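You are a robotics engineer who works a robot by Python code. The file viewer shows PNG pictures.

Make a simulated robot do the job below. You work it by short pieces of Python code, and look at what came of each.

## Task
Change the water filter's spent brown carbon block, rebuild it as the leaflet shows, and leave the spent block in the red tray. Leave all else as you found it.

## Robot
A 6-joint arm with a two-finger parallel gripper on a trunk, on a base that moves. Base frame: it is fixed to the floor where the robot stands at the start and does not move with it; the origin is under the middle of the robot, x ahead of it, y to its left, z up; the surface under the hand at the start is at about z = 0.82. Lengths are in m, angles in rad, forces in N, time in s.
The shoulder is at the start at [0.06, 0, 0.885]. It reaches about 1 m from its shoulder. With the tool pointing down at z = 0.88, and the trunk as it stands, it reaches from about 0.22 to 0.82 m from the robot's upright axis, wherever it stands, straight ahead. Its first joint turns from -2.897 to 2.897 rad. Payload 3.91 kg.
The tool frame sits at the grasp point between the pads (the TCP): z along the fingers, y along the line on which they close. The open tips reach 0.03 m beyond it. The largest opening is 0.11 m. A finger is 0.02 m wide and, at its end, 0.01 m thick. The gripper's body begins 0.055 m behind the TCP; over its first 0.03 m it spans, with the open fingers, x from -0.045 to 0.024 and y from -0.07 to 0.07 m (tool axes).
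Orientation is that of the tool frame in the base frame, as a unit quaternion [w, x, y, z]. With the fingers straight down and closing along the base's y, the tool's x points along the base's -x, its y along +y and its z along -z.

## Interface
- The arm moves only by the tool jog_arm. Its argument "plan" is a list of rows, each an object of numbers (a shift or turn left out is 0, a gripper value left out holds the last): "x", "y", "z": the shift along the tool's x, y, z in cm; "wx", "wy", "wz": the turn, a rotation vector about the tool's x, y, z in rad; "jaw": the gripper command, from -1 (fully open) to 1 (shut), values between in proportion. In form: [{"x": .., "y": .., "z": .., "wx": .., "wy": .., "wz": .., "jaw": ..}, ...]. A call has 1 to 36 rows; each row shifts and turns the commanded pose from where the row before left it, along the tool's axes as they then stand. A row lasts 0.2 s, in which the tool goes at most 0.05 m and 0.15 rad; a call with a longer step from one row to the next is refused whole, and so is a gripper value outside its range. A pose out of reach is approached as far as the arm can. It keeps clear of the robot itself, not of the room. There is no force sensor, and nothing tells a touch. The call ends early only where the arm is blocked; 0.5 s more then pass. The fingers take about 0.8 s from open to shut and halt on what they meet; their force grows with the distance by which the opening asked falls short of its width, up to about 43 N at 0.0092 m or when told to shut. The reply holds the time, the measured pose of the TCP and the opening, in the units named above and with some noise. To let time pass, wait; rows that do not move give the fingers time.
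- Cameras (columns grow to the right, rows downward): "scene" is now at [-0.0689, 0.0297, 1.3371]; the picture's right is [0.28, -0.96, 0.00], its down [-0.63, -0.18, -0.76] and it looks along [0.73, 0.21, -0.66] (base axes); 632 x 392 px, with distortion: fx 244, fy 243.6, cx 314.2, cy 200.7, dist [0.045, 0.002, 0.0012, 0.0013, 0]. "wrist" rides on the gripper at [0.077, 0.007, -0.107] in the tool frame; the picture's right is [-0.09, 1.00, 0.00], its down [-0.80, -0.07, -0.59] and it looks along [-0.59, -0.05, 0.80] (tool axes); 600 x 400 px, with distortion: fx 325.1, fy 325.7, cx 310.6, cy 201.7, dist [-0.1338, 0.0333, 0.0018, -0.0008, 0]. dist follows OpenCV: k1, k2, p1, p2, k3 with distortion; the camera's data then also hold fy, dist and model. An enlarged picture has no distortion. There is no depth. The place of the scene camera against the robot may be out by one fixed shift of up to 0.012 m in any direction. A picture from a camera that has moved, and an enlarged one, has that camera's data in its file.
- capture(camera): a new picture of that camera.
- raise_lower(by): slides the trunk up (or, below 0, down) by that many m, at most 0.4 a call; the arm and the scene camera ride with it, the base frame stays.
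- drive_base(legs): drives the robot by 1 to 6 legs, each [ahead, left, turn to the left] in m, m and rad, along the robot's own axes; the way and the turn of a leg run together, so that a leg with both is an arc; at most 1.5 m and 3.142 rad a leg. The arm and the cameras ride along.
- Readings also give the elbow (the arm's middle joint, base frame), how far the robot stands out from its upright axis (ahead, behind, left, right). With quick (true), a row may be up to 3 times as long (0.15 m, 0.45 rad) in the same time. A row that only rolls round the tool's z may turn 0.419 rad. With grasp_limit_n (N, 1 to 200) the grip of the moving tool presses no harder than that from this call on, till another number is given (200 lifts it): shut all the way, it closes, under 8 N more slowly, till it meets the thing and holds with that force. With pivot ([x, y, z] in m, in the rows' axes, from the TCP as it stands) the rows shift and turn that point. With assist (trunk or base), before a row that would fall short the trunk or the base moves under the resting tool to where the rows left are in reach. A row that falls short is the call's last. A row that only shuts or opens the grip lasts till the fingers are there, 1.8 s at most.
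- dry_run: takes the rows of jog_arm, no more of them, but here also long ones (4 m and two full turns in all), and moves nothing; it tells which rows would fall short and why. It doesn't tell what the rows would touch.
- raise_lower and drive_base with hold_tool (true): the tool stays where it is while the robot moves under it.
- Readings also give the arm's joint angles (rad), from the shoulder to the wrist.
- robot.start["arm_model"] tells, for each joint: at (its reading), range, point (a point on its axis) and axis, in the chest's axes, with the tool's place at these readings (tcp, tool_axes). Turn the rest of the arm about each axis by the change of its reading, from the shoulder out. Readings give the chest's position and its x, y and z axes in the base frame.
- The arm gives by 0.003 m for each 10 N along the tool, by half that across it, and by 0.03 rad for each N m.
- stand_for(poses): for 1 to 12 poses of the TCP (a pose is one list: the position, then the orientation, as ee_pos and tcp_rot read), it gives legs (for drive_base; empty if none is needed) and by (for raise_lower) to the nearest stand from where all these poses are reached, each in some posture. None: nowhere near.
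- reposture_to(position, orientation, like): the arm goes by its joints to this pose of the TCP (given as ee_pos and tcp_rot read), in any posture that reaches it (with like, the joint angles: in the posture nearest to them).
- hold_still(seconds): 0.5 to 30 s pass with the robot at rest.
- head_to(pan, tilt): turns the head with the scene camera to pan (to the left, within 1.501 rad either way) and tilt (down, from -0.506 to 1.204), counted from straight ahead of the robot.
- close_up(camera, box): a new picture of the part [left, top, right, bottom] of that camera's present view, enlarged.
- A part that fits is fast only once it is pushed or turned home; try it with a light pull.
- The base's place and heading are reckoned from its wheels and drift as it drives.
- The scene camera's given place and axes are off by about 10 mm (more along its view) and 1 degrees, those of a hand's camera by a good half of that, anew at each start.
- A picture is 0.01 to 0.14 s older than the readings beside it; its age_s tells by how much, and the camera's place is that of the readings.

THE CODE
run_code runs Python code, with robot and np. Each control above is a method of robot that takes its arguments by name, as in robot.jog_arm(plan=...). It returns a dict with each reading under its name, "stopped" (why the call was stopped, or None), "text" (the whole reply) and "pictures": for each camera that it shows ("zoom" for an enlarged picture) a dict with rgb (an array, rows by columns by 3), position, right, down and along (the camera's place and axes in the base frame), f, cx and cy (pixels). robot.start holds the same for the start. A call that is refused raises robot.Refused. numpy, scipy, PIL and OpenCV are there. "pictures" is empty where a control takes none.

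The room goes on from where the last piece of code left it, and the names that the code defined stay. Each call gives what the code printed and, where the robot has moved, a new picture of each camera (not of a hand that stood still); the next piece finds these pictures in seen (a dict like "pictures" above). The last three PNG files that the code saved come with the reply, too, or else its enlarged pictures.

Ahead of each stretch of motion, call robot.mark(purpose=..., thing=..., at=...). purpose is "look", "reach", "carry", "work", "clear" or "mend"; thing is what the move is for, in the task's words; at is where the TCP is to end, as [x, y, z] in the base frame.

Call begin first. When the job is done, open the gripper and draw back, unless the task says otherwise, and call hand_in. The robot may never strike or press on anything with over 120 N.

Request:
begin()

```text
The code runs in /workdir/runs/start0.
time: 0.0
ee_pos: [0.4305, 0.0798, 1.0676]
tcp_rot: [0.0, 0.0, 1.0, 0.0]
width: 0.1098
joint angles: [-0.384, 0.143, 0.0, 1.41, 0.0, 1.588, 0.386]
elbow: [0.0688, 0.0056, 1.3196]
trunk travel left (down, up): [-0.3, 0.24]
robot x, y, heading: [0.0022, 0.0032, 0.003]
stands out: [0.477, 0.28, 0.28, 0.28]
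chest position: [-0.0001, -0.0002, 0.8848]
chest axes: [[1.0, 0.0, -0.0003], [0.0, 1.0, -0.0003], [0.0003, 0.0003, 1.0]]
head pan, tilt: [0.283, 0.714]
at 0 s; pictures: scene, wrist
```

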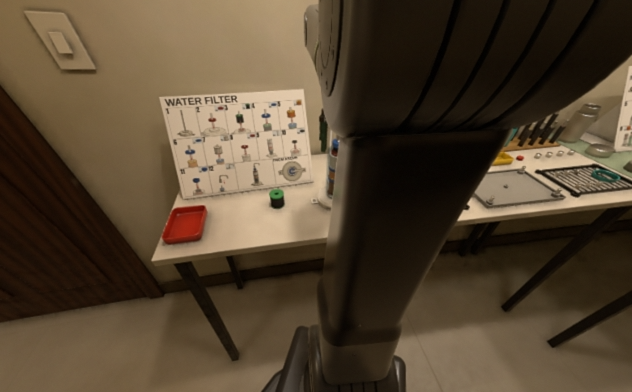

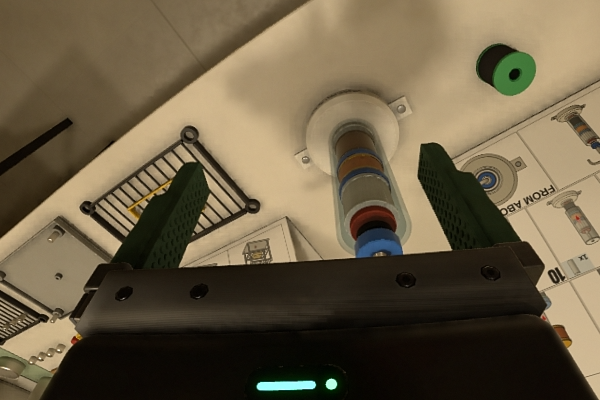

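```python
print(robot.start.keys())
print(robot.start['arm_model'])
for k,v in robot.start['pictures'].items():
    print(k,{a:b for a,b in v.items() if a!='rgb'})
from PIL import Image
r=robot.close_up(camera='scene',box=[150,80,330,205])
Image.fromarray(r['pictures']['zoom']['rgb']).save('a.png')
print(r['text'])
r=robot.close_up(camera='wrist',box=[270,60,450,280])
Image.fromarray(r['pictures']['zoom']['rgb']).save('b.png')
```

```text
dict_keys(['stopped', 'text', 'time', 'ee_pos', 'tcp_rot', 'width', 'joint angles', 'elbow', 'trunk travel left (down, up)', 'robot x, y, heading', 'stands out', 'chest position', 'chest axes', 'head pan, tilt', 'pictures', 'arm_model'])
{'at': [-0.38467, 0.14242, 0.0, 1.41075, -0.00017, 1.58842, 0.38485], 'range': [[-2.86234, 2.86234], [-1.46608, 2.05949], [0.0, 0.0], [0.03491, 2.6529], [-2.86234, 2.86234], [-2.00713, 2.00713], [-3.00197, 3.00197]], 'point': [[0.0598, -0.0002, -0.1799], [0.0597, -0.0002, 0.0001], [0.0766, 0.0066, 0.1278], [0.0703, 0.004, 0.4329], [0.1779, 0.0476, 0.385], [0.4292, 0.0791, 0.3894], [0.4292, 0.0791, 0.3194]], 'axis': [[0.0003, 0.0003, -1.0], [-0.3753, 0.9269, 0.0001], [0.0, 0.0, 0.0], [-0.3753, 0.9269, 0.0001], [0.9268, 0.3752, 0.018], [-0.3753, 0.9269, -0.0001], [0.0004, 0.0001, -1.0]], 'slides': [False, False, False, False, False, False, False], 'tcp': [0.4292, 0.0791, 0.1844], 'tool_axes': [[-1.0, 0.0002, -0.0004], [0.0002, 1.0, 0.0001], [0.0004, 0.0001, -1.0]]}
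scene {'position': array([-0.0689,  0.0297,  1.3371]), 'right': array([ 2.796e-01, -9.601e-01,  2.000e-04]), 'down': array([-0.629 , -0.1833, -0.7555]), 'along': array([ 0.7254,  0.2111, -0.6551]), 'f': 244.0, 'cx': 314.2, 'cy': 200.7, 'fy': 243.6, 'dist': array([0.045 , 0.002 , 0.0012, 0.0013, 0.    ]), 'model': 'radial', 'age_s': 0.029}
wrist {'position': array([0.3534, 0.0854, 1.1759]), 'right': array([ 8.820e-02,  9.961e-01, -5.000e-04]), 'down': array([ 0.8016, -0.0707,  0.5936]), 'along': array([ 0.5913, -0.0527, -0.8047]), 'f': 325.1, 'cx': 310.6, 'cy': 201.7, 'fy': 325.7, 'dist': array([-0.1338,  0.0333,  0.0018, -0.0008,  0.    ]), 'model': 'radial', 'age_s': 0.04}
3.14 times; it has an f, cx and cy of its own
at 0 s; pictures: a.png, b.png
```

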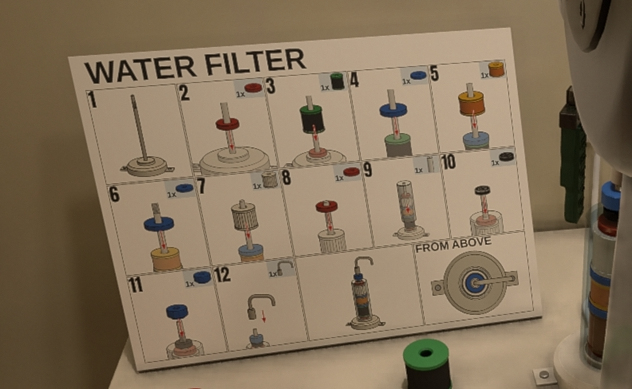

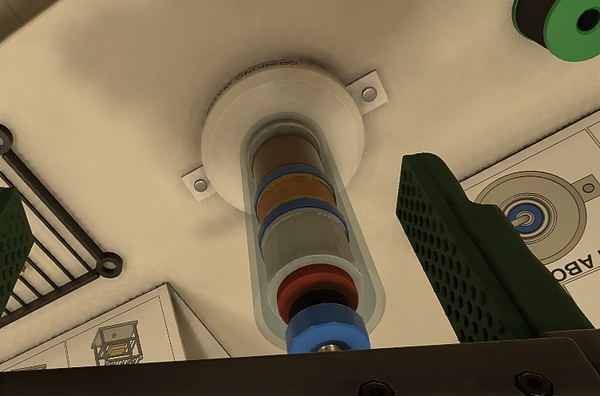

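```python
def zoom(cam,box,name=None):
    r=robot.close_up(camera=cam,box=box)
    p=r['pictures']['zoom']
    if name: Image.fromarray(p['rgb']).save(name)
    return p
def big(p,name,s=2):
    im=Image.fromarray(p['rgb']); im.resize((im.width*s,im.height*s),Image.LANCZOS).save(name)
big(zoom('scene',[160,95,245,150]),'a.png')
big(zoom('scene',[225,90,315,146]),'b.png')
big(zoom('scene',[165,135,260,200]),'c.png')
```

```text
at 0 s; pictures: a.png, b.png, c.png
```

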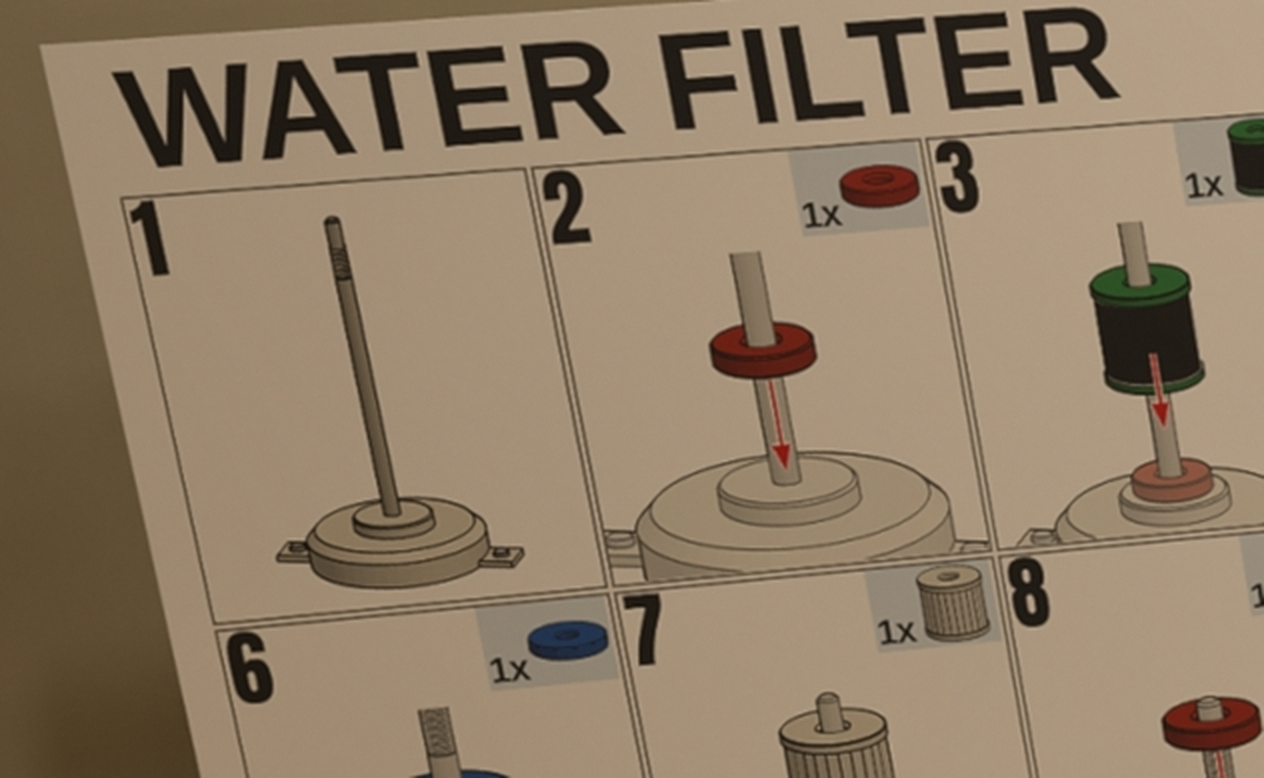

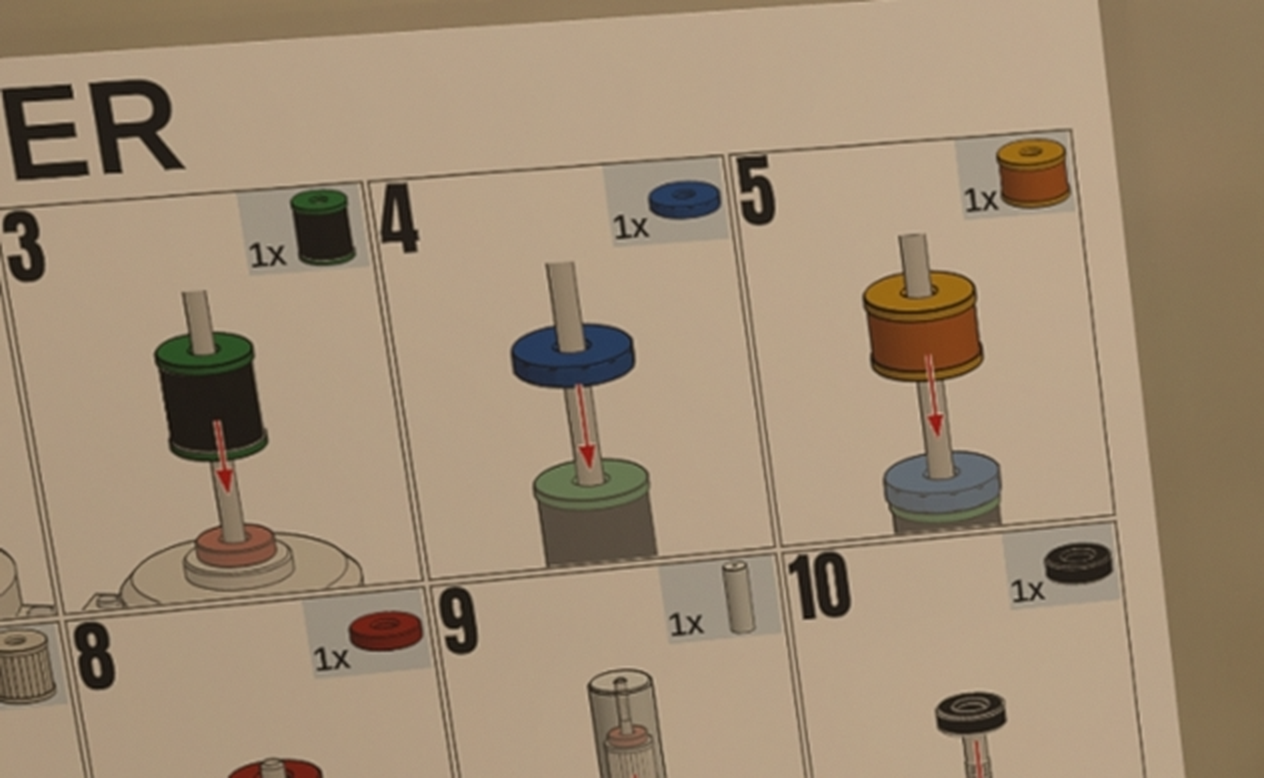

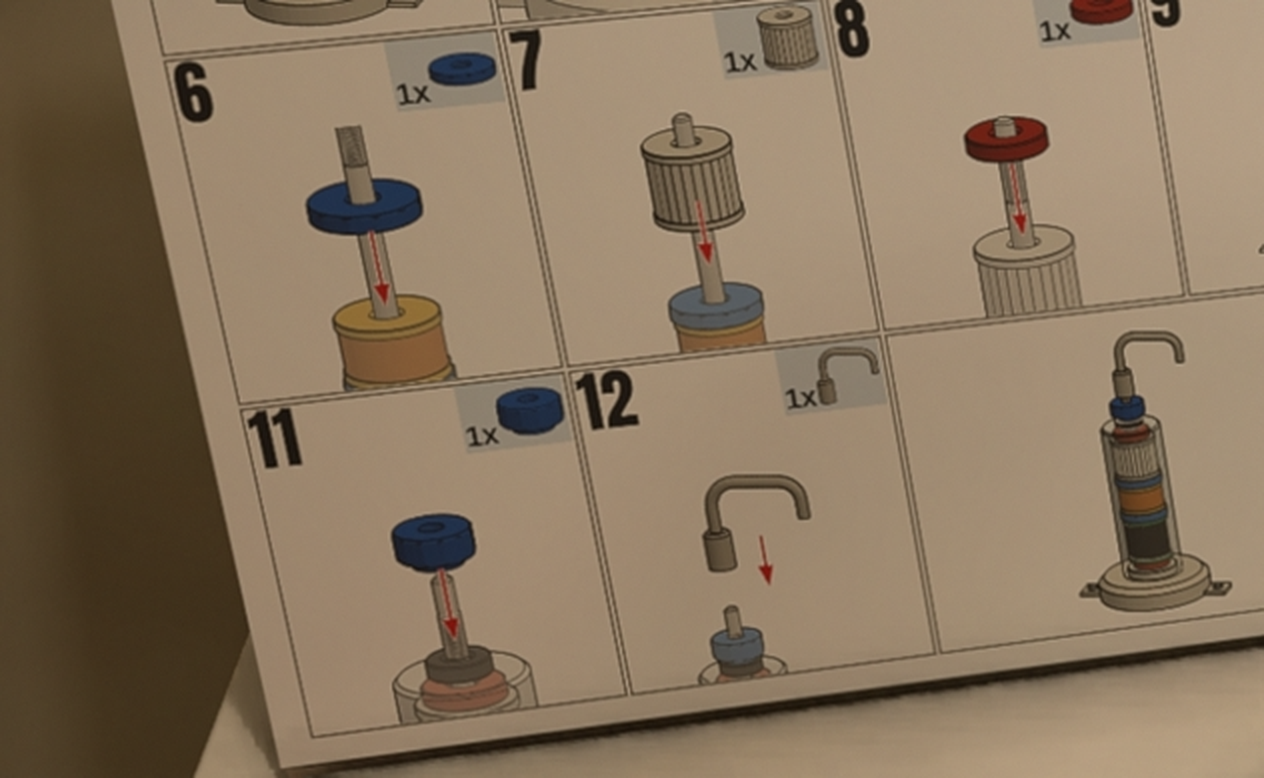

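```python
big(zoom('scene',[230,130,320,192]),'a.png')
big(zoom('scene',[280,100,380,215]),'b.png')
big(zoom('wrist',[430,90,600,260]),'c.png')
```

```text
at 0 s; pictures: a.png, b.png, c.png
```

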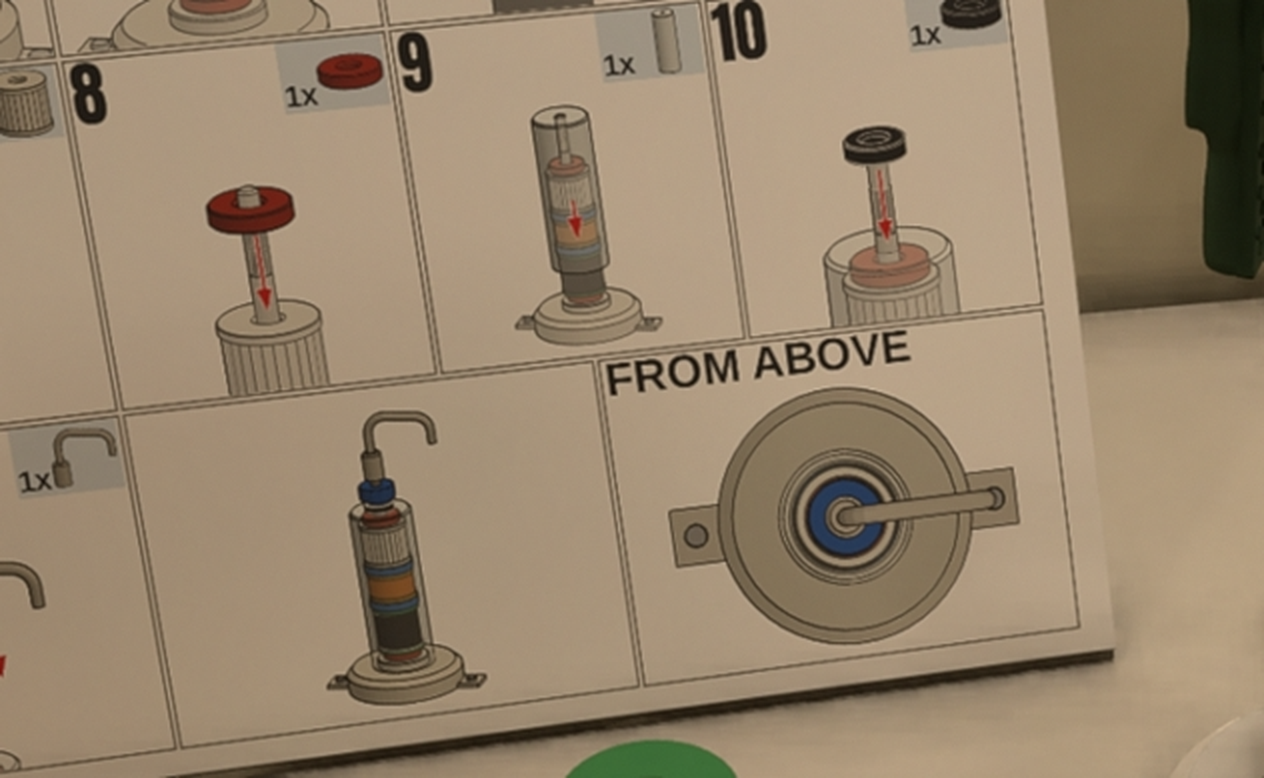

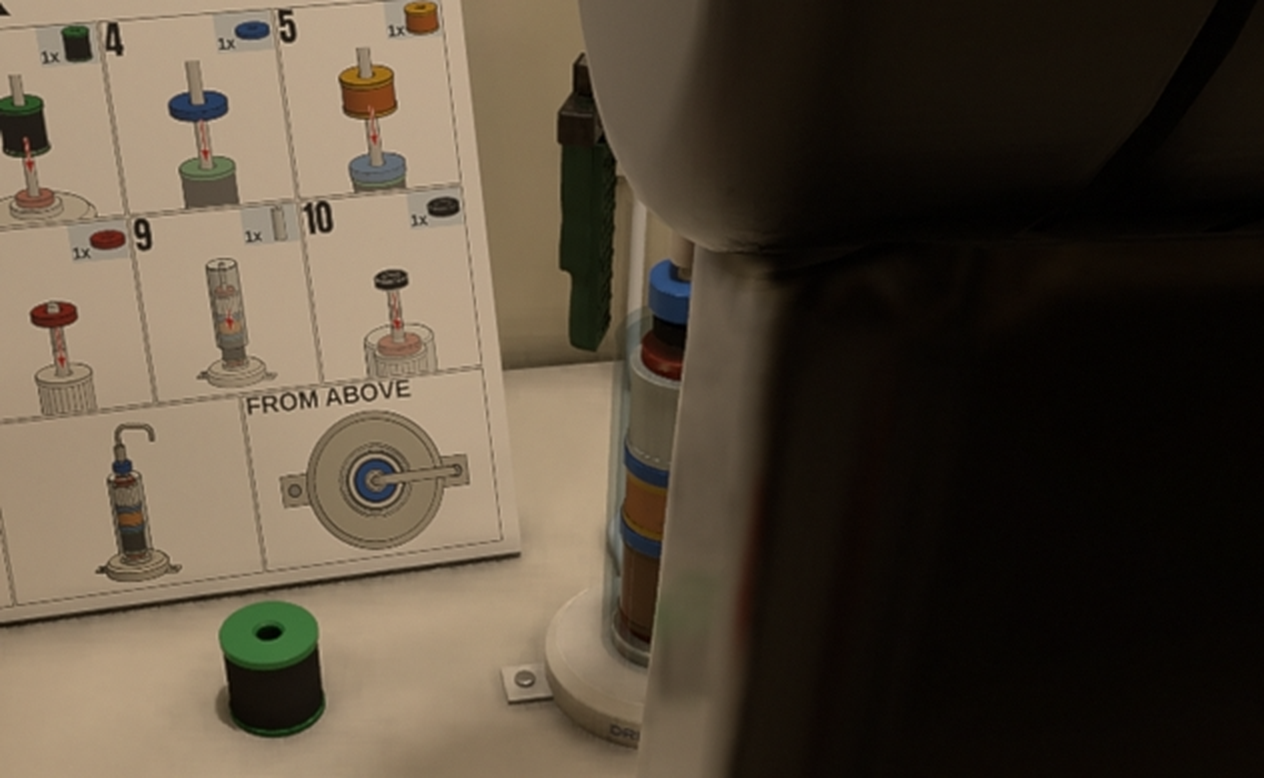

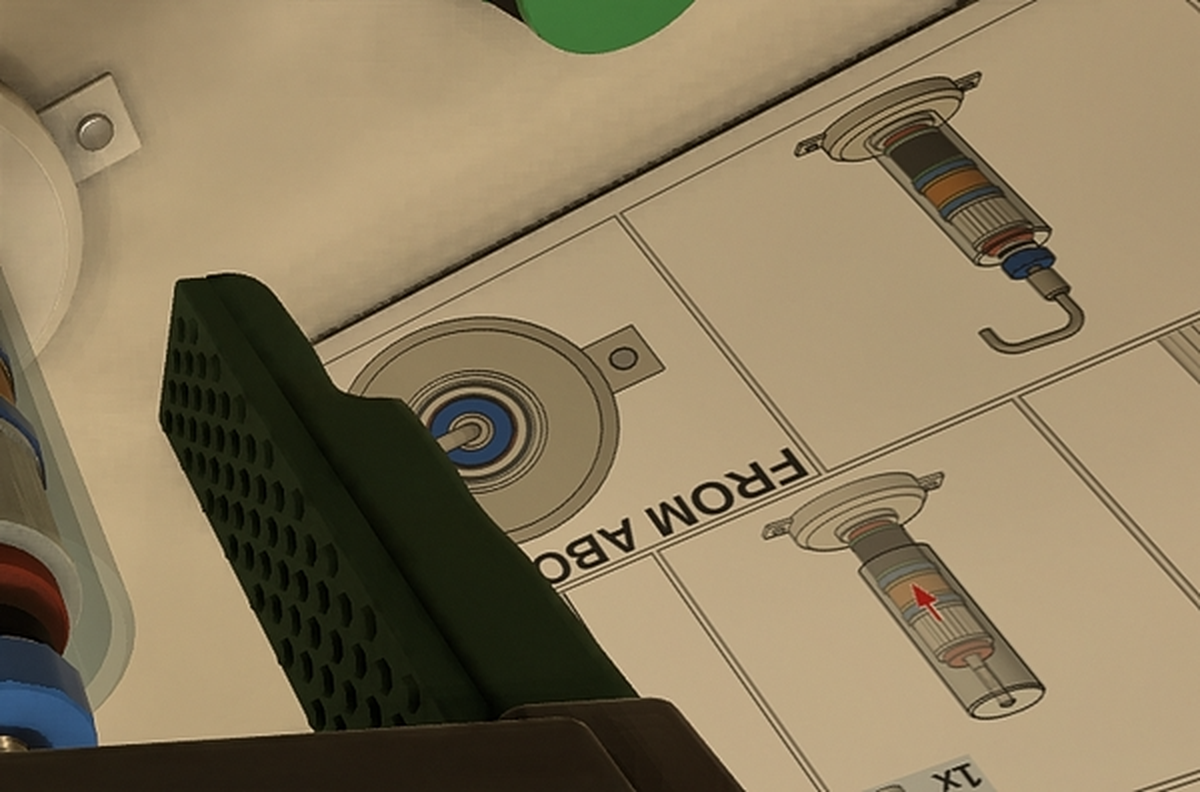

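```python
import cv2
from scipy.spatial.transform import Rotation as Rot
np.set_printoptions(precision=4,suppress=True,linewidth=150)
def Kof(p): return np.array([[p['f'],0,p['cx']],[0,p.get('fy',p['f']),p['cy']],[0,0,1.]])
def Rof(p): return np.stack([p['right'],p['down'],p['along']],1).astype(float)
def Dof(p):
    d=p.get('dist',None)
    return np.zeros(5) if d is None else np.array(d,float)
def ray(p,u,v):
    x=cv2.undistortPointsIter(np.array([[[u,v]]],float),Kof(p),Dof(p),None,None,(3,50,1e-9))[0,0]
    d=Rof(p)@np.array([x[0],x[1],1.]); return d/np.linalg.norm(d)
def onz(p,u,v,z):
    d=ray(p,u,v); o=np.array(p['position']); return o+d*(z-o[2])/d[2]
def proj(p,X):
    X=np.atleast_2d(X).astype(float)
    Xc=(X-np.array(p['position']))@Rof(p)
    uv,_=cv2.projectPoints(Xc,np.zeros(3),np.zeros(3),Kof(p),Dof(p))
    return uv[:,0]
def tri(obs):
    A=np.zeros((3,3));b=np.zeros(3)
    for p,u,v in obs:
        d=ray(p,u,v);M=np.eye(3)-np.outer(d,d);A+=M;b+=M@np.array(p['position'])
    X=np.linalg.solve(A,b)
    return X,[np.linalg.norm(np.cross(X-np.array(p['position']),ray(p,u,v))) for p,u,v in obs]
S0=robot.start['pictures']['scene'];W0=robot.start['pictures']['wrist']
for n,(u,v) in dict(tl=(152,262),tfront=(326,241),tfront2=(470,223),tfront3=(630,202),tray=(185,226),leafL=(182,199),leafR=(312,182),green=(277,205),lug=(314,201),back=(320,154)).items():
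    print(n,onz(S0,u,v,0.82))
for n,(u,v) in dict(lugL=(401,108),lugR=(305,160),greenbase=(490,62),edge1=(310,0),edge2=(0,215),rack1=(190,134),rack2=(253,206),rack3=(88,208),leaf2=(287,217)).items():
    print(n,onz(W0,u,v,0.82))
print(tri([(S0,277,192),(W0,515,74)]))
print(tri([(S0,314.3,201),(W0,401,108)]))
big(zoom('wrist',[440,20,560,110]),'a.png')
big(zoom('wrist',[320,190,430,270]),'b.png')
big(zoom('wrist',[280,75,425,185]),'c.png')
```

```text
tl [0.17   0.5165 0.82  ]
tfront [0.3522 0.1189 0.82  ]
tfront2 [ 0.5353 -0.2607  0.82  ]
tfront3 [ 0.765  -0.7146  0.82  ]
tray [0.2944 0.5204 0.82  ]
leafL [0.3928 0.6083 0.82  ]
leafR [0.5989 0.2322 0.82  ]
green [0.4507 0.3037 0.82  ]
lug [0.5021 0.1965 0.82  ]
back [0.7948 0.2561 0.82  ]
lugL [0.4915 0.1769 0.82  ]
lugR [0.5501 0.0608 0.82  ]
greenbase [0.4438 0.2734 0.82  ]
edge1 [0.3731 0.083  0.82  ]
edge2 [ 0.5966 -0.4273  0.82  ]
rack1 [ 0.5012 -0.0737  0.82  ]
rack2 [ 0.6152 -0.0177  0.82  ]
rack3 [ 0.5971 -0.2646  0.82  ]
leaf2 [0.6386 0.0266 0.82  ]
(array([0.4443, 0.2855, 0.8737]), [np.float64(0.011005364926211252), np.float64(0.011005364926211172)])
(array([0.4863, 0.1823, 0.8334]), [np.float64(0.008643398442663892), np.float64(0.008643398442663883)])
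at 0 s; pictures: a.png, b.png, c.png
```

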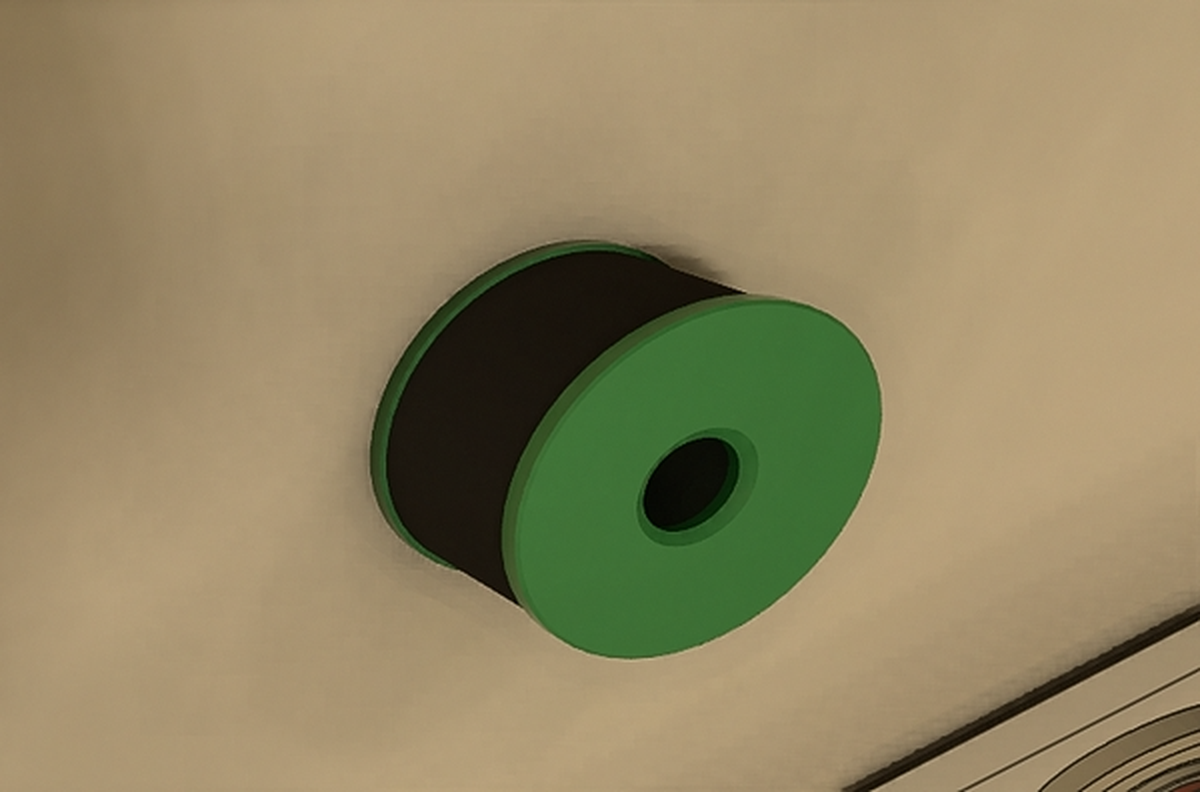

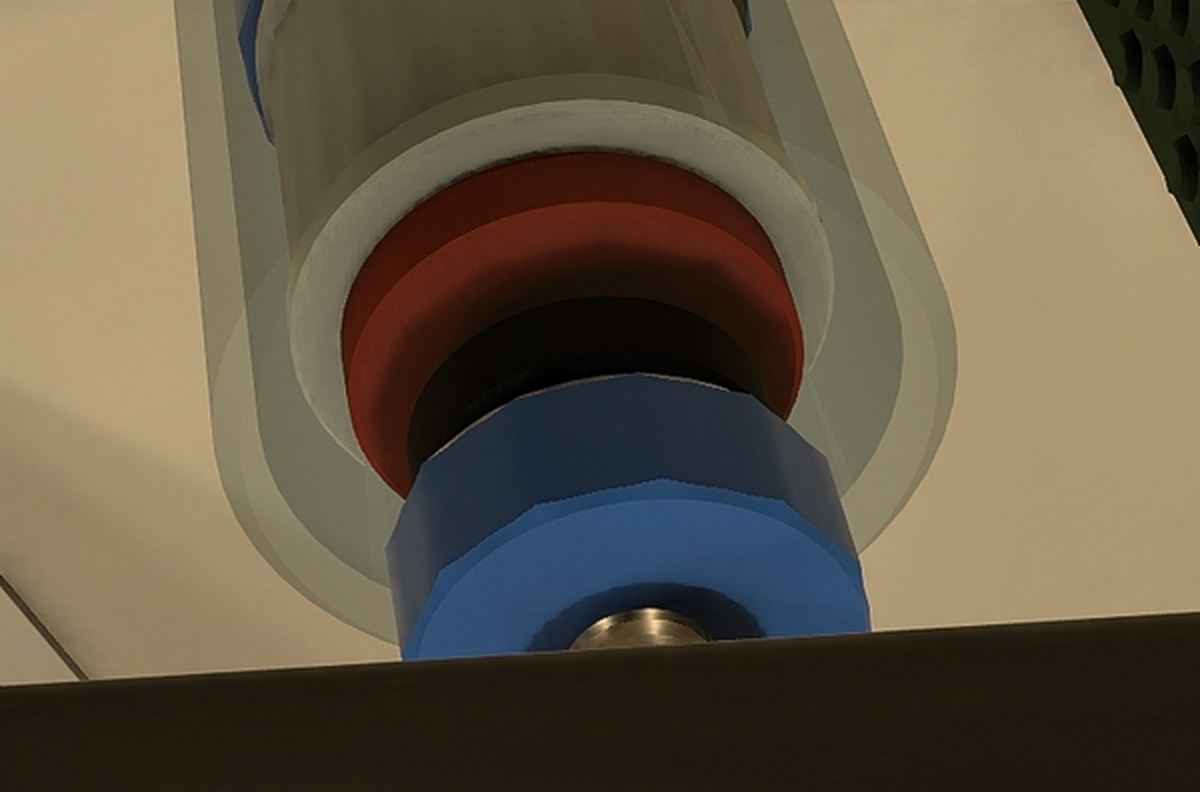

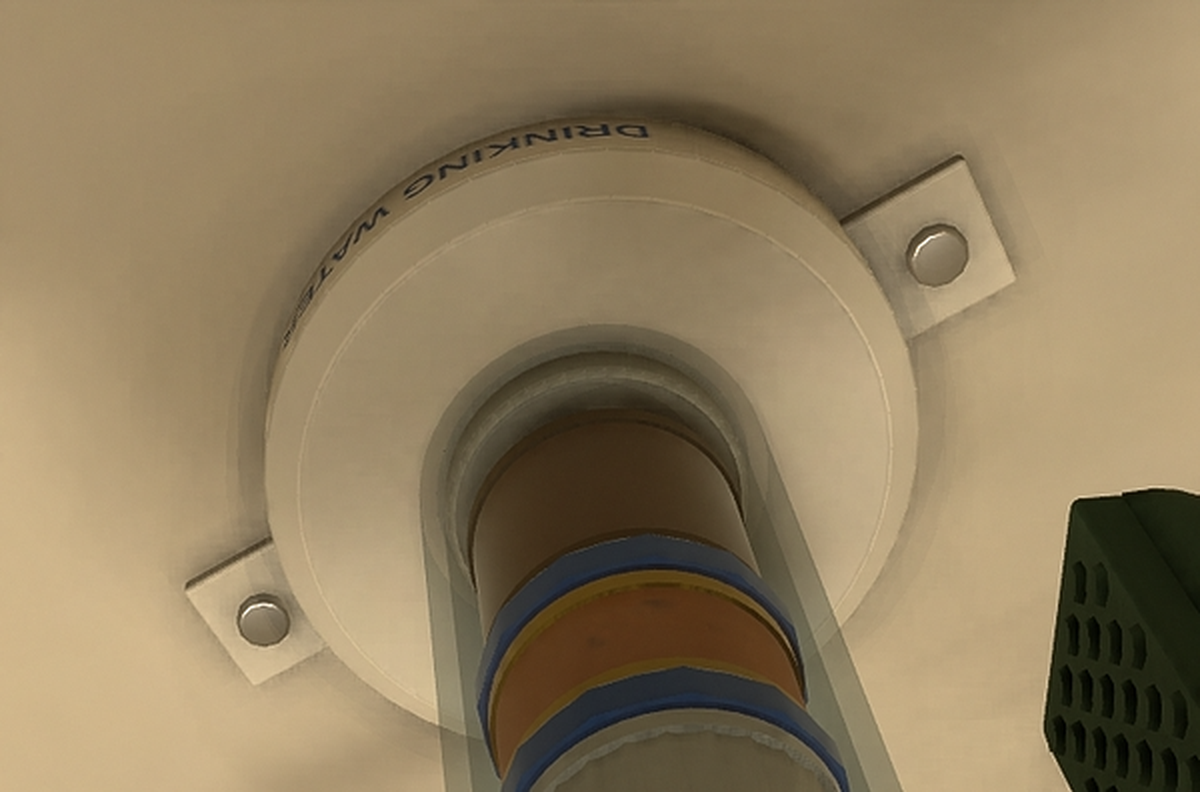

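```python
from scipy.optimize import least_squares
AM=robot.start['arm_model']
JI=[0,1,3,4,5,6]
Q0=np.array(AM['at']);PT=np.array(AM['point']);AX=np.array(AM['axis']);RG=np.array(AM['range'])
T0=np.array(AM['tcp']);R0=np.array(AM['tool_axes']).T
def fk(q,chest=np.array([0,0,0.8848]),pts=False):
    R=np.eye(3);t=np.zeros(3);P=[]
    for i in JI:
        P.append(R@PT[i]+t+chest)
        Ri=Rot.from_rotvec(AX[i]/np.linalg.norm(AX[i])*(q[i]-Q0[i])).as_matrix()
        t=t+R@(PT[i]-Ri@PT[i]);R=R@Ri
    if pts: return R@T0+t+chest,R@R0,np.array(P)
    return R@T0+t+chest,R@R0
def ik(p,R,q0,chest=np.array([0,0,0.8848]),lim=True):
    def f(x):
        q=np.zeros(7);q[JI]=x;pp,RR=fk(q,chest)
        return np.r_[pp-p,0.3*Rot.from_matrix(RR@R.T).as_rotvec()]
    x0=np.array(q0)[JI]
    if lim: s=least_squares(f,np.clip(x0,RG[JI,0]+1e-3,RG[JI,1]-1e-3),bounds=(RG[JI,0],RG[JI,1]))
    else: s=least_squares(f,x0)
    q=np.zeros(7);q[JI]=s.x
    return q,np.linalg.norm(s.fun)
def ori(yaw,pitch,camtop=True):
    z=np.array([np.cos(yaw)*np.cos(pitch),np.sin(yaw)*np.cos(pitch),-np.sin(pitch)])
    y=np.array([np.sin(yaw),-np.cos(yaw),0])*(1 if camtop else -1)
    return np.stack([np.cross(y,z),y,z],1)
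print(ori(0,0),ori(0,np.pi/2,False))
rng=np.random.default_rng(0)
def allik(p,R,chest=np.array([0,0,0.8848]),n=25):
    out=[]
    for k in range(n):
        q0=rng.uniform(RG[:,0],RG[:,1]);q0[0]=rng.uniform(-1,0.5)
        q,e=ik(p,R,q0,chest)
        if e<1e-4 and not any(np.abs(q-o).max()<0.02 for o in out): out.append(q)
    return out
for yaw in [-0.2,0.1,0.45,0.8]:
  for pitch,z in [(0.52,0.88),(0.0,1.06)]:
    print(yaw,pitch,z)
    for q in allik(np.array([0.5,0.11,z]),ori(yaw,pitch)): print('   ',q)
```

```text
[[ 0.  0.  1.]
 [ 0. -1.  0.]
 [ 1.  0. -0.]] [[-1. -0.  0.]
 [-0.  1.  0.]
 [-0. -0. -1.]]
-0.2 0.52 0.88
    [-0.3579  0.4175  0.      2.2243 -2.2968  0.6616 -0.426 ]
    [-0.5203  0.3646  0.      1.9215  1.4796 -0.6124  2.0932]
-0.2 0.0 1.06
    [-0.6461  0.1333  0.      1.8937  1.1993 -0.9332  2.1504]
    [-0.3962  0.1785  0.      2.1745 -2.3751  0.9433 -0.5147]
0.1 0.52 0.88
    [-0.4685  0.3304  0.      2.0155  0.9769 -0.3869  2.3903]
0.1 0.0 1.06
    [-0.5465  0.068   0.      2.0055  0.7827 -0.659   2.4752]
0.45 0.52 0.88
    [-0.0151  0.3327  0.      1.9946  2.0249  0.419   0.853 ]
0.45 0.0 1.06
    [-0.3343  0.1029  0.      2.155  -0.1813 -0.6948 -3.0018]
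    [0.0775 0.0752 0.     1.9832 2.2476 0.702  0.7597]
0.8 0.52 0.88
    [0.0517 0.3873 0.     1.8851 1.5541 0.7115 1.0764]
    [-0.0422  0.4404  0.      2.2072 -1.0792 -0.7429 -2.6391]
0.8 0.0 1.06
    [0.1834 0.17   0.     1.8487 1.8512 1.0476 1.0475]
    [-0.0016  0.2175  0.      2.1526 -0.9612 -1.0624 -2.5331]
at 0 s; pictures: none, as the robot has not moved
```

```python
YT=0.45
eu=np.array([np.sin(YT),-np.cos(YT),0]);ev=np.array([np.cos(YT),np.sin(YT),0]);ez=np.array([0,0,1.])
F=np.array([0.518,0.118,0.])
def uvz(u,v,z): return F+u*eu+v*ev+z*ez
def touv(p): return np.array([(p-F)@eu,(p-F)@ev,p[2]])
keys=dict(spout=(0,0,1.07,0.45,0),spoutpre=(0,-0.1,1.07,0.45,0),nut=(0,0,1.04,0.8,1.5708),houp=(0,0,1.25,0.8,1.5708),
 low=(0,0,0.88,0.85,0.6),hi=(0,0,1.13,0.85,0.6),green=(-0.178,0,0.85,1.1,0.6),tray=(-0.45,-0.04,0.86,1.6,0.6),
 pf=(-0.1,-0.1,0.828,1.0,0.6),pr=(0.1,-0.1,0.828,0.6,0.6),pl=(-0.3,-0.1,0.828,1.4,0.6),pb=(-0.3,0.03,0.828,1.3,1.5708))
for ch in [(0,0,0.8848),(0,0,0.80),(0,0,1.0),(-0.09,-0.04,0.8848)]:
  print(ch)
  for k,(u,v,z,yaw,pit) in keys.items():
    R=ori(yaw,pit);p=uvz(u,v,z)-0.022*R[:,2]
    q,e=ik(p,R,[0,0.3,0,1.9,1.3,0.8,1.3],np.array(ch))
    print('   %9s'%k,q[JI].round(2),round(e,4))
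```

```text
(0, 0, 0.8848)
       spout [0.08 0.05 1.97 2.21 0.67 0.81] 0.0
    spoutpre [ 0.28 -0.21  2.12  1.93  0.8   1.08] 0.0
         nut [-0.39  0.37  1.17 -0.    1.61  2.73] 0.0
        houp [-0.4   0.36  0.66 -0.02  2.01  2.73] 0.0426
         low [0.02 0.36 1.82 1.32 0.71 1.31] 0.0
          hi [-0.08  0.03  1.44  0.75  1.01  2.18] 0.0
       green [-0.37  0.4   1.89  1.53  0.58  1.15] 0.0
        tray [-0.97  0.5   1.67  1.39  0.52  1.38] 0.0
          pf [-0.03  0.32  2.14  1.58  0.75  0.86] 0.0
          pr [0.42 0.41 1.99 1.48 0.78 0.95] 0.0
          pl [-0.63  0.38  2.05  1.7   0.62  0.9 ] 0.0
          pb [-0.97  0.67  1.34  0.    1.13  2.81] 0.0
(0, 0, 0.8)
       spout [-0.02 -0.09  1.78  1.81  0.45  1.3 ] 0.0
    spoutpre [ 0.15 -0.35  1.93  1.58  0.6   1.56] 0.0
         nut [-0.39  0.37  0.93 -0.    1.84  2.73] 0.0
        houp [-0.41  0.34  0.56 -0.05  2.01  2.73] 0.0953
         low [-0.03  0.19  1.73  1.06  0.77  1.68] 0.0
          hi [-0.09  0.03  1.23  0.67  1.17  2.35] 0.0
       green [-0.45  0.2   1.81  1.14  0.58  1.66] 0.0
        tray [-1.03  0.35  1.61  1.04  0.55  1.82] 0.0
          pf [-0.13  0.04  2.06  1.23  0.73  1.43] 0.0
          pr [0.36 0.18 1.92 1.21 0.81 1.39] 0.0
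          pl [-0.74  0.13  1.97  1.26  0.56  1.52] 0.0
          pb [-0.97  0.58  1.23  0.    1.34  2.81] 0.0
(0, 0, 1.0)
       spout [0.13 0.39 2.14 2.47 1.07 0.36] 0.0
    spoutpre [0.39 0.25 2.34 2.22 1.21 0.43] 0.0
         nut [-0.39  0.43  1.41 -0.    1.3   2.73] 0.0
        houp [-0.39  0.37  0.9  -0.    1.87  2.73] 0.0
         low [0.09 0.66 1.87 1.69 0.74 0.75] 0.0
          hi [-0.05  0.12  1.66  0.94  0.83  1.86] 0.0
       green [-0.28  0.75  1.94  1.97  0.72  0.51] 0.0
        tray [-0.89  0.77  1.72  1.86  0.59  0.78] 0.0
          pf [0.08 0.83 2.18 1.97 0.91 0.15] 0.0
          pr [0.49 0.81 2.01 1.81 0.86 0.38] 0.0
          pl [-0.53  0.82  2.1   2.12  0.84  0.24] 0.0
          pb [-0.97  0.84  1.42  0.    0.88  2.81] 0.0
(-0.09, -0.04, 0.8848)
       spout [-0.04  0.26  1.76  2.36  0.6   0.69] 0.0
    spoutpre [0.09 0.05 1.97 2.19 0.68 0.82] 0.0
         nut [-0.4   0.61  0.83 -0.    1.71  2.74] 0.0
        houp [-0.41  0.57  0.41 -0.03  2.01  2.74] 0.0644
         low [-0.09  0.51  1.58  1.24  0.64  1.48] 0.0
          hi [-0.16  0.24  1.23  0.7   0.96  2.25] 0.0
       green [-0.4   0.55  1.62  1.38  0.57  1.36] 0.0
        tray [-0.89  0.65  1.42  1.22  0.61  1.53] 0.0
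          pf [-0.15  0.46  1.9   1.55  0.67  1.02] 0.0
          pr [0.22 0.51 1.8  1.51 0.65 1.1 ] 0.0
          pl [-0.6   0.52  1.79  1.52  0.63  1.11] 0.0
          pb [-0.89  0.86  1.    0.    1.28  2.73] 0.0
at 0 s; pictures: none, as the robot has not moved
```

```python
from scipy.spatial.transform import Slerp
def q2R(q): return Rot.from_quat([q[1],q[2],q[3],q[0]]).as_matrix()
def R2q(R):
    x=Rot.from_matrix(R).as_quat();return [x[3],x[0],x[1],x[2]]
CMD=dict(p=np.array(robot.start['ee_pos'],float),R=q2R(robot.start['tcp_rot']),jaw=-1.0)
LAST=robot.start
def w2j(w): return float(np.clip(1-2*w/0.11,-1,1))
def rows_from(poses,p=None,R=None):
    p=CMD['p'].copy() if p is None else p;R=CMD['R'].copy() if R is None else R
    rows=[]
    for (pn,Rn,j) in poses:
        d=R.T@(pn-p)*100;w=Rot.from_matrix(R.T@Rn).as_rotvec()
        row=dict(x=float(d[0]),y=float(d[1]),z=float(d[2]),wx=float(w[0]),wy=float(w[1]),wz=float(w[2]))
        if j is not None: row['jaw']=float(j)
        rows.append(row);p=pn;R=Rn
    return rows
qs=np.array(robot.start['joint angles'])
Re=ori(0.45,0.0);pe=uvz(0,-0.13,1.07)
qe,e=ik(pe,Re,[0,0.3,0,1.9,1.3,0.8,1.3]);print(qe,e)
for s in np.linspace(0,1,11):
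    q=qs+(qe-qs)*s;p,R=fk(q)
    print(round(s,1),touv(p),touv(p+R@np.array([0.077,0,-0.107])),R[:,2])
```

```text
[ 0.307  -0.2299  0.      2.1312  1.9012  0.8125  1.1077] 4.4817783272281177e-13
0.0 [-0.0034 -0.0966  1.0692] [-0.037  -0.1659  1.1762] [ 0.0009  0.0005 -1.    ]
0.1 [-0.0189 -0.1074  1.0484] [-0.0427 -0.1785  1.1569] [-0.0166  0.1931 -0.981 ]
0.2 [-0.0358 -0.1149  1.035 ] [-0.0512 -0.1884  1.1434] [-0.0023  0.3786 -0.9256]
0.3 [-0.0515 -0.1188  1.0287] [-0.0601 -0.1952  1.1358] [ 0.0471  0.5444 -0.8375]
0.4 [-0.0636 -0.1193  1.0286] [-0.0668 -0.1992  1.1334] [ 0.1308  0.678  -0.7233]
0.5 [-0.07   -0.1174  1.0335] [-0.0693 -0.2012  1.1353] [ 0.2441  0.7686 -0.5913]
0.6 [-0.0695 -0.1146  1.0416] [-0.0663 -0.2026  1.1397] [ 0.379   0.8081 -0.4509]
0.7 [-0.0615 -0.1128  1.0511] [-0.0571 -0.2052  1.145 ] [ 0.5245  0.792  -0.3124]
0.8 [-0.0464 -0.1137  1.0601] [-0.0419 -0.2108  1.1491] [ 0.6681  0.7206 -0.1855]
0.9 [-0.0253 -0.119   1.0669] [-0.0222 -0.2211  1.1503] [ 0.7972  0.5985 -0.0791]
1.0 [-0.   -0.13  1.07] [-0.    -0.237  1.147] [0.9004 0.435  0.    ]
at 0 s; pictures: none, as the robot has not moved
```

```python
def resample(dense,vmax=0.045,wmax=0.14):
    # dense: list of (p,R,jaw); equal-effort rows
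    c=[0]
    for a,b in zip(dense[:-1],dense[1:]):
        c.append(c[-1]+max(np.linalg.norm(b[0]-a[0])/vmax,Rot.from_matrix(a[1].T@b[1]).magnitude()/wmax,1e-9))
    c=np.array(c);n=max(1,int(np.ceil(c[-1])));out=[]
    for s in np.linspace(0,c[-1],n+1)[1:]:
        i=min(np.searchsorted(c,s-1e-12),len(c)-1);i=max(i,1);f=(s-c[i-1])/(c[i]-c[i-1])
        a,b=dense[i-1],dense[i]
        R=a[1]@Rot.from_rotvec(f*Rot.from_matrix(a[1].T@b[1]).as_rotvec()).as_matrix()
        j=None if b[2] is None else (b[2] if a[2] is None else a[2]+f*(b[2]-a[2]))
        out.append((a[0]+f*(b[0]-a[0]),R,j))
    return out
LOG=[]
def status(r):
    p=np.array(r['ee_pos']);R=q2R(r['tcp_rot'])
    print('t',r['time'],'stopped',r['stopped'],'| tcp uvz',touv(p),'err mm',((p-CMD['p'])*1000).round(1),'rot err mrad',(Rot.from_matrix(R@CMD['R'].T).as_rotvec()*1000).round(1),'width',r['width'],'q',np.array(r['joint angles'])[JI],'chest z',r['chest position'][2])
def run(poses,**kw):
    global LAST
    for i in range(0,len(poses),36):
        ch=poses[i:i+36]
        r=robot.jog_arm(plan=rows_from(ch),**kw)
        CMD['p']=ch[-1][0].copy();CMD['R']=ch[-1][1].copy()
        for c in ch:
            if c[2] is not None: CMD['jaw']=c[2]
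        LAST=r;LOG.append((CMD['p'].copy(),CMD['R'].copy(),{k:v for k,v in r.items() if k!='pictures'}))
        status(r)
        if r['stopped']: print(r['text']);raise RuntimeError('stopped')
    return r
def dry(poses):
    r=robot.dry_run(plan=rows_from(poses[:36]));print(r['text'])
dense=[]
for s in np.linspace(0,1,101):
    _,R=fk(qs+(qe-qs)*s)
    p=CMD['p']*(1-s)+pe*s-ev*0.015*np.sin(np.pi*s)
    dense.append((p,R,None))
dense[0]=(CMD['p'],CMD['R'],None);dense[-1]=(pe,Re,None)
P=resample(dense);print(len(P));dry(P)
```

```text
21
would fall short: row 20, 21 (row 20: the arm would meet the robot's body; short by 0.001 m and 0.14 rad; the last pose is in reach with the trunk moved by 0.05 m; with assist the robot looks for a place from which the rows are in reach)
at 0 s; pictures: scene, wrist
```

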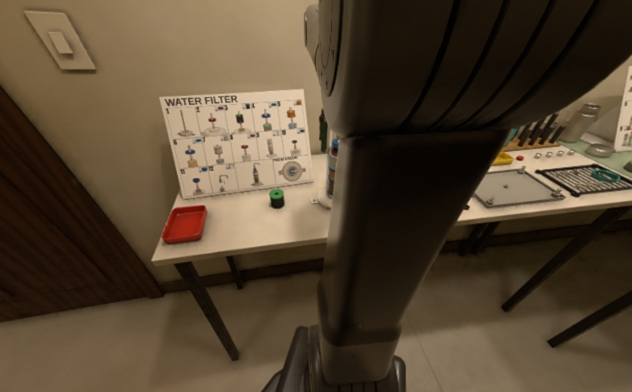

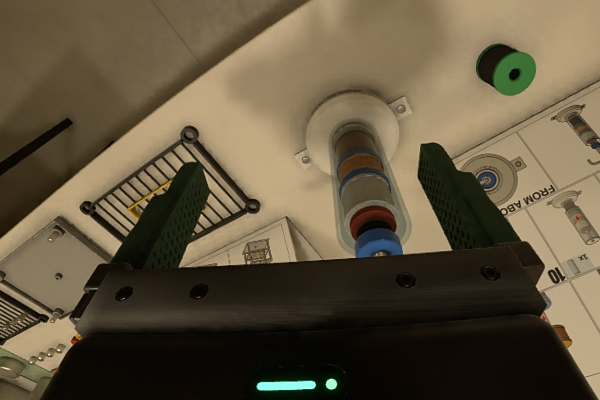

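```python
keys=dict(spout=(0,0,1.07,0.45,0),spoutup=(0,0,1.12,0.45,0),spoutpre=(0,-0.10,1.07,0.45,0),nut=(0,0,1.04,0.8,1.5708),houp=(0,0,1.24,0.8,1.5708),houp35=(0,0,1.23,0.8,0.6),
 low=(0,0,0.88,0.8,0.6),lowpre=(0.03,-0.07,0.93,0.8,0.6),hi=(0,0,1.13,0.8,0.6),hif=(-0.05,-0.07,1.10,0.9,0.6),green=(-0.178,0,0.85,1.1,0.6),tray=(-0.45,-0.04,0.86,1.5,0.6),
 pf=(-0.1,-0.1,0.828,0.9,0.6),pr=(0.1,-0.1,0.828,0.6,0.6),pl=(-0.3,-0.1,0.828,1.3,0.6),pb=(-0.3,0.03,0.828,1.3,1.5708))
for ch in [(0,0,0.965),(0,0,1.0)]:
  print(ch)
  for k,(u,v,z,yaw,pit) in keys.items():
    R=ori(yaw,pit);p=uvz(u,v,z)-0.022*R[:,2]
    q,e=ik(p,R,[0,0.3,0,1.9,1.3,0.8,1.3],np.array(ch))
    print('   %9s'%k,q[JI].round(2),round(e,4))
```

```text
(0, 0, 0.965)
       spout [0.12 0.27 2.1  2.42 0.94 0.48] 0.0
     spoutup [0.09 0.12 2.02 2.3  0.77 0.68] 0.0
    spoutpre [0.36 0.07 2.28 2.16 1.06 0.63] 0.0
         nut [-0.39  0.41  1.34 -0.    1.39  2.73] 0.0
        houp [-0.39  0.39  0.81 -0.    1.94  2.73] 0.0
      houp35 [-0.11  0.01  1.41  0.68  0.99  2.29] 0.0
         low [0.06 0.55 1.89 1.64 0.68 0.89] 0.0
      lowpre [0.22 0.35 1.97 1.4  0.8  1.07] 0.0
          hi [-0.08  0.07  1.62  0.84  0.82  2.04] 0.0
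         hif [-0.1  -0.08  1.82  0.91  0.84  1.91] 0.0
       green [-0.3   0.63  1.93  1.86  0.66  0.68] 0.0
        tray [-0.93  0.67  1.75  1.89  0.49  0.86] 0.0
          pf [0.05 0.68 2.24 2.04 0.85 0.25] 0.0
          pr [0.48 0.68 2.01 1.72 0.82 0.54] 0.0
          pl [-0.56  0.68  2.14  2.2   0.76  0.31] 0.0
          pb [-0.97  0.78  1.41  0.    0.95  2.81] 0.0
(0, 0, 1.0)
       spout [0.13 0.39 2.14 2.47 1.07 0.36] 0.0
     spoutup [0.11 0.22 2.08 2.39 0.89 0.54] 0.0
    spoutpre [0.39 0.25 2.34 2.22 1.21 0.43] 0.0
         nut [-0.39  0.43  1.41 -0.    1.3   2.73] 0.0
        houp [-0.39  0.37  0.93 -0.    1.84  2.73] 0.0
      houp35 [-0.1   0.02  1.49  0.73  0.93  2.21] 0.0
         low [0.09 0.66 1.9  1.76 0.71 0.72] 0.0
      lowpre [0.25 0.46 1.99 1.51 0.8  0.89] 0.0
          hi [-0.07  0.1   1.68  0.91  0.77  1.92] 0.0
         hif [-0.08 -0.03  1.88  1.    0.8   1.77] 0.0
       green [-0.28  0.75  1.94  1.97  0.72  0.51] 0.0
        tray [-0.91  0.77  1.76  2.03  0.54  0.68] 0.0
          pf [0.08 0.85 2.23 2.13 0.94 0.06] 0.0
          pr [0.49 0.81 2.01 1.81 0.86 0.38] 0.0
          pl [-0.55  0.83  2.15  2.29  0.85  0.15] 0.0
          pb [-0.97  0.84  1.42  0.    0.88  2.81] 0.0
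at 0 s; pictures: none, as the robot has not moved
```

```python
pe=uvz(0,-0.13,1.07)
robot.mark(purpose='reach',thing='spout of the water filter',at=pe.tolist())
r=robot.raise_lower(by=0.10)
CMD['p']=CMD['p']+np.array([0,0,0.10]);status(r);LAST=r
def chest(): return np.array(LAST['chest position'])
qs=np.array(r['joint angles'])
qe,e=ik(pe,Re,[0,0.3,0,1.9,1.9,0.8,1.0],chest());print(qe,e)
dense=[]
for s in np.linspace(0,1,101):
    _,R=fk(qs+(qe-qs)*s)
    p=CMD['p']*(1-s)+pe*s-ev*0.015*np.sin(np.pi*s)
    dense.append((p,R,-1+s*(w2j(0.05)+1)))
dense[0]=(CMD['p'],CMD['R'],-1);dense[-1]=(pe,Re,w2j(0.05))
P=resample(dense);print(len(P));dry(P)
W1=robot.capture(camera='wrist')['pictures']['wrist'];S1=robot.capture(camera='scene')['pictures']['scene']
```

```text
t 1.8 stopped None | tcp uvz [-0.0034 -0.0964  1.1676] err mm [-0.8 -0.7 -0. ] rot err mrad [0. 2. 0.] width 0.1098 q [-0.386  0.143  1.412  0.     1.587  0.386] chest z 0.9842
[0.4095 0.1473 0.     2.3275 2.1658 1.1549 0.5377] 7.356621046707165e-11
21
every row is in reach
at 2 s; pictures: scene, wrist
```

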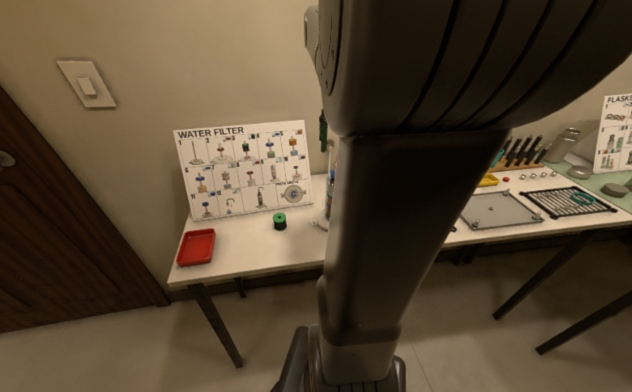

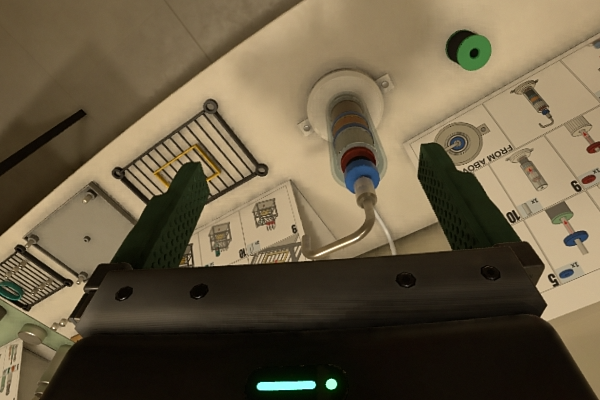

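```python
VIEWS={}
def keep(name,cam,box,fn=None):
    p=zoom(cam,box);p['tcp']=(np.array(LAST['ee_pos']),q2R(LAST['tcp_rot']));p['cmd']=(CMD['p'].copy(),CMD['R'].copy());p['width']=LAST['width'];VIEWS[name]=p
    if fn: big(p,fn)
    return p
keep('w1a','wrist',[285,160,435,265],'a.png')
keep('w1b','wrist',[285,60,405,145])
keep('w1c','wrist',[420,15,520,85])
keep('w1f','wrist',[130,120,490,290])
run(P)
S2=robot.capture(camera='scene')['pictures']['scene'];W2=robot.capture(camera='wrist')['pictures']['wrist']
```

```text
t 6.6 stopped None | tcp uvz [ 0.     -0.1305  1.071 ] err mm [-0.4 -0.3  1. ] rot err mrad [-4.8  1.8  2.2] width 0.05 q [0.412 0.138 2.327 2.157 1.148 0.546] chest z 0.9842
at 7 s; pictures: scene, wrist, a.png
```

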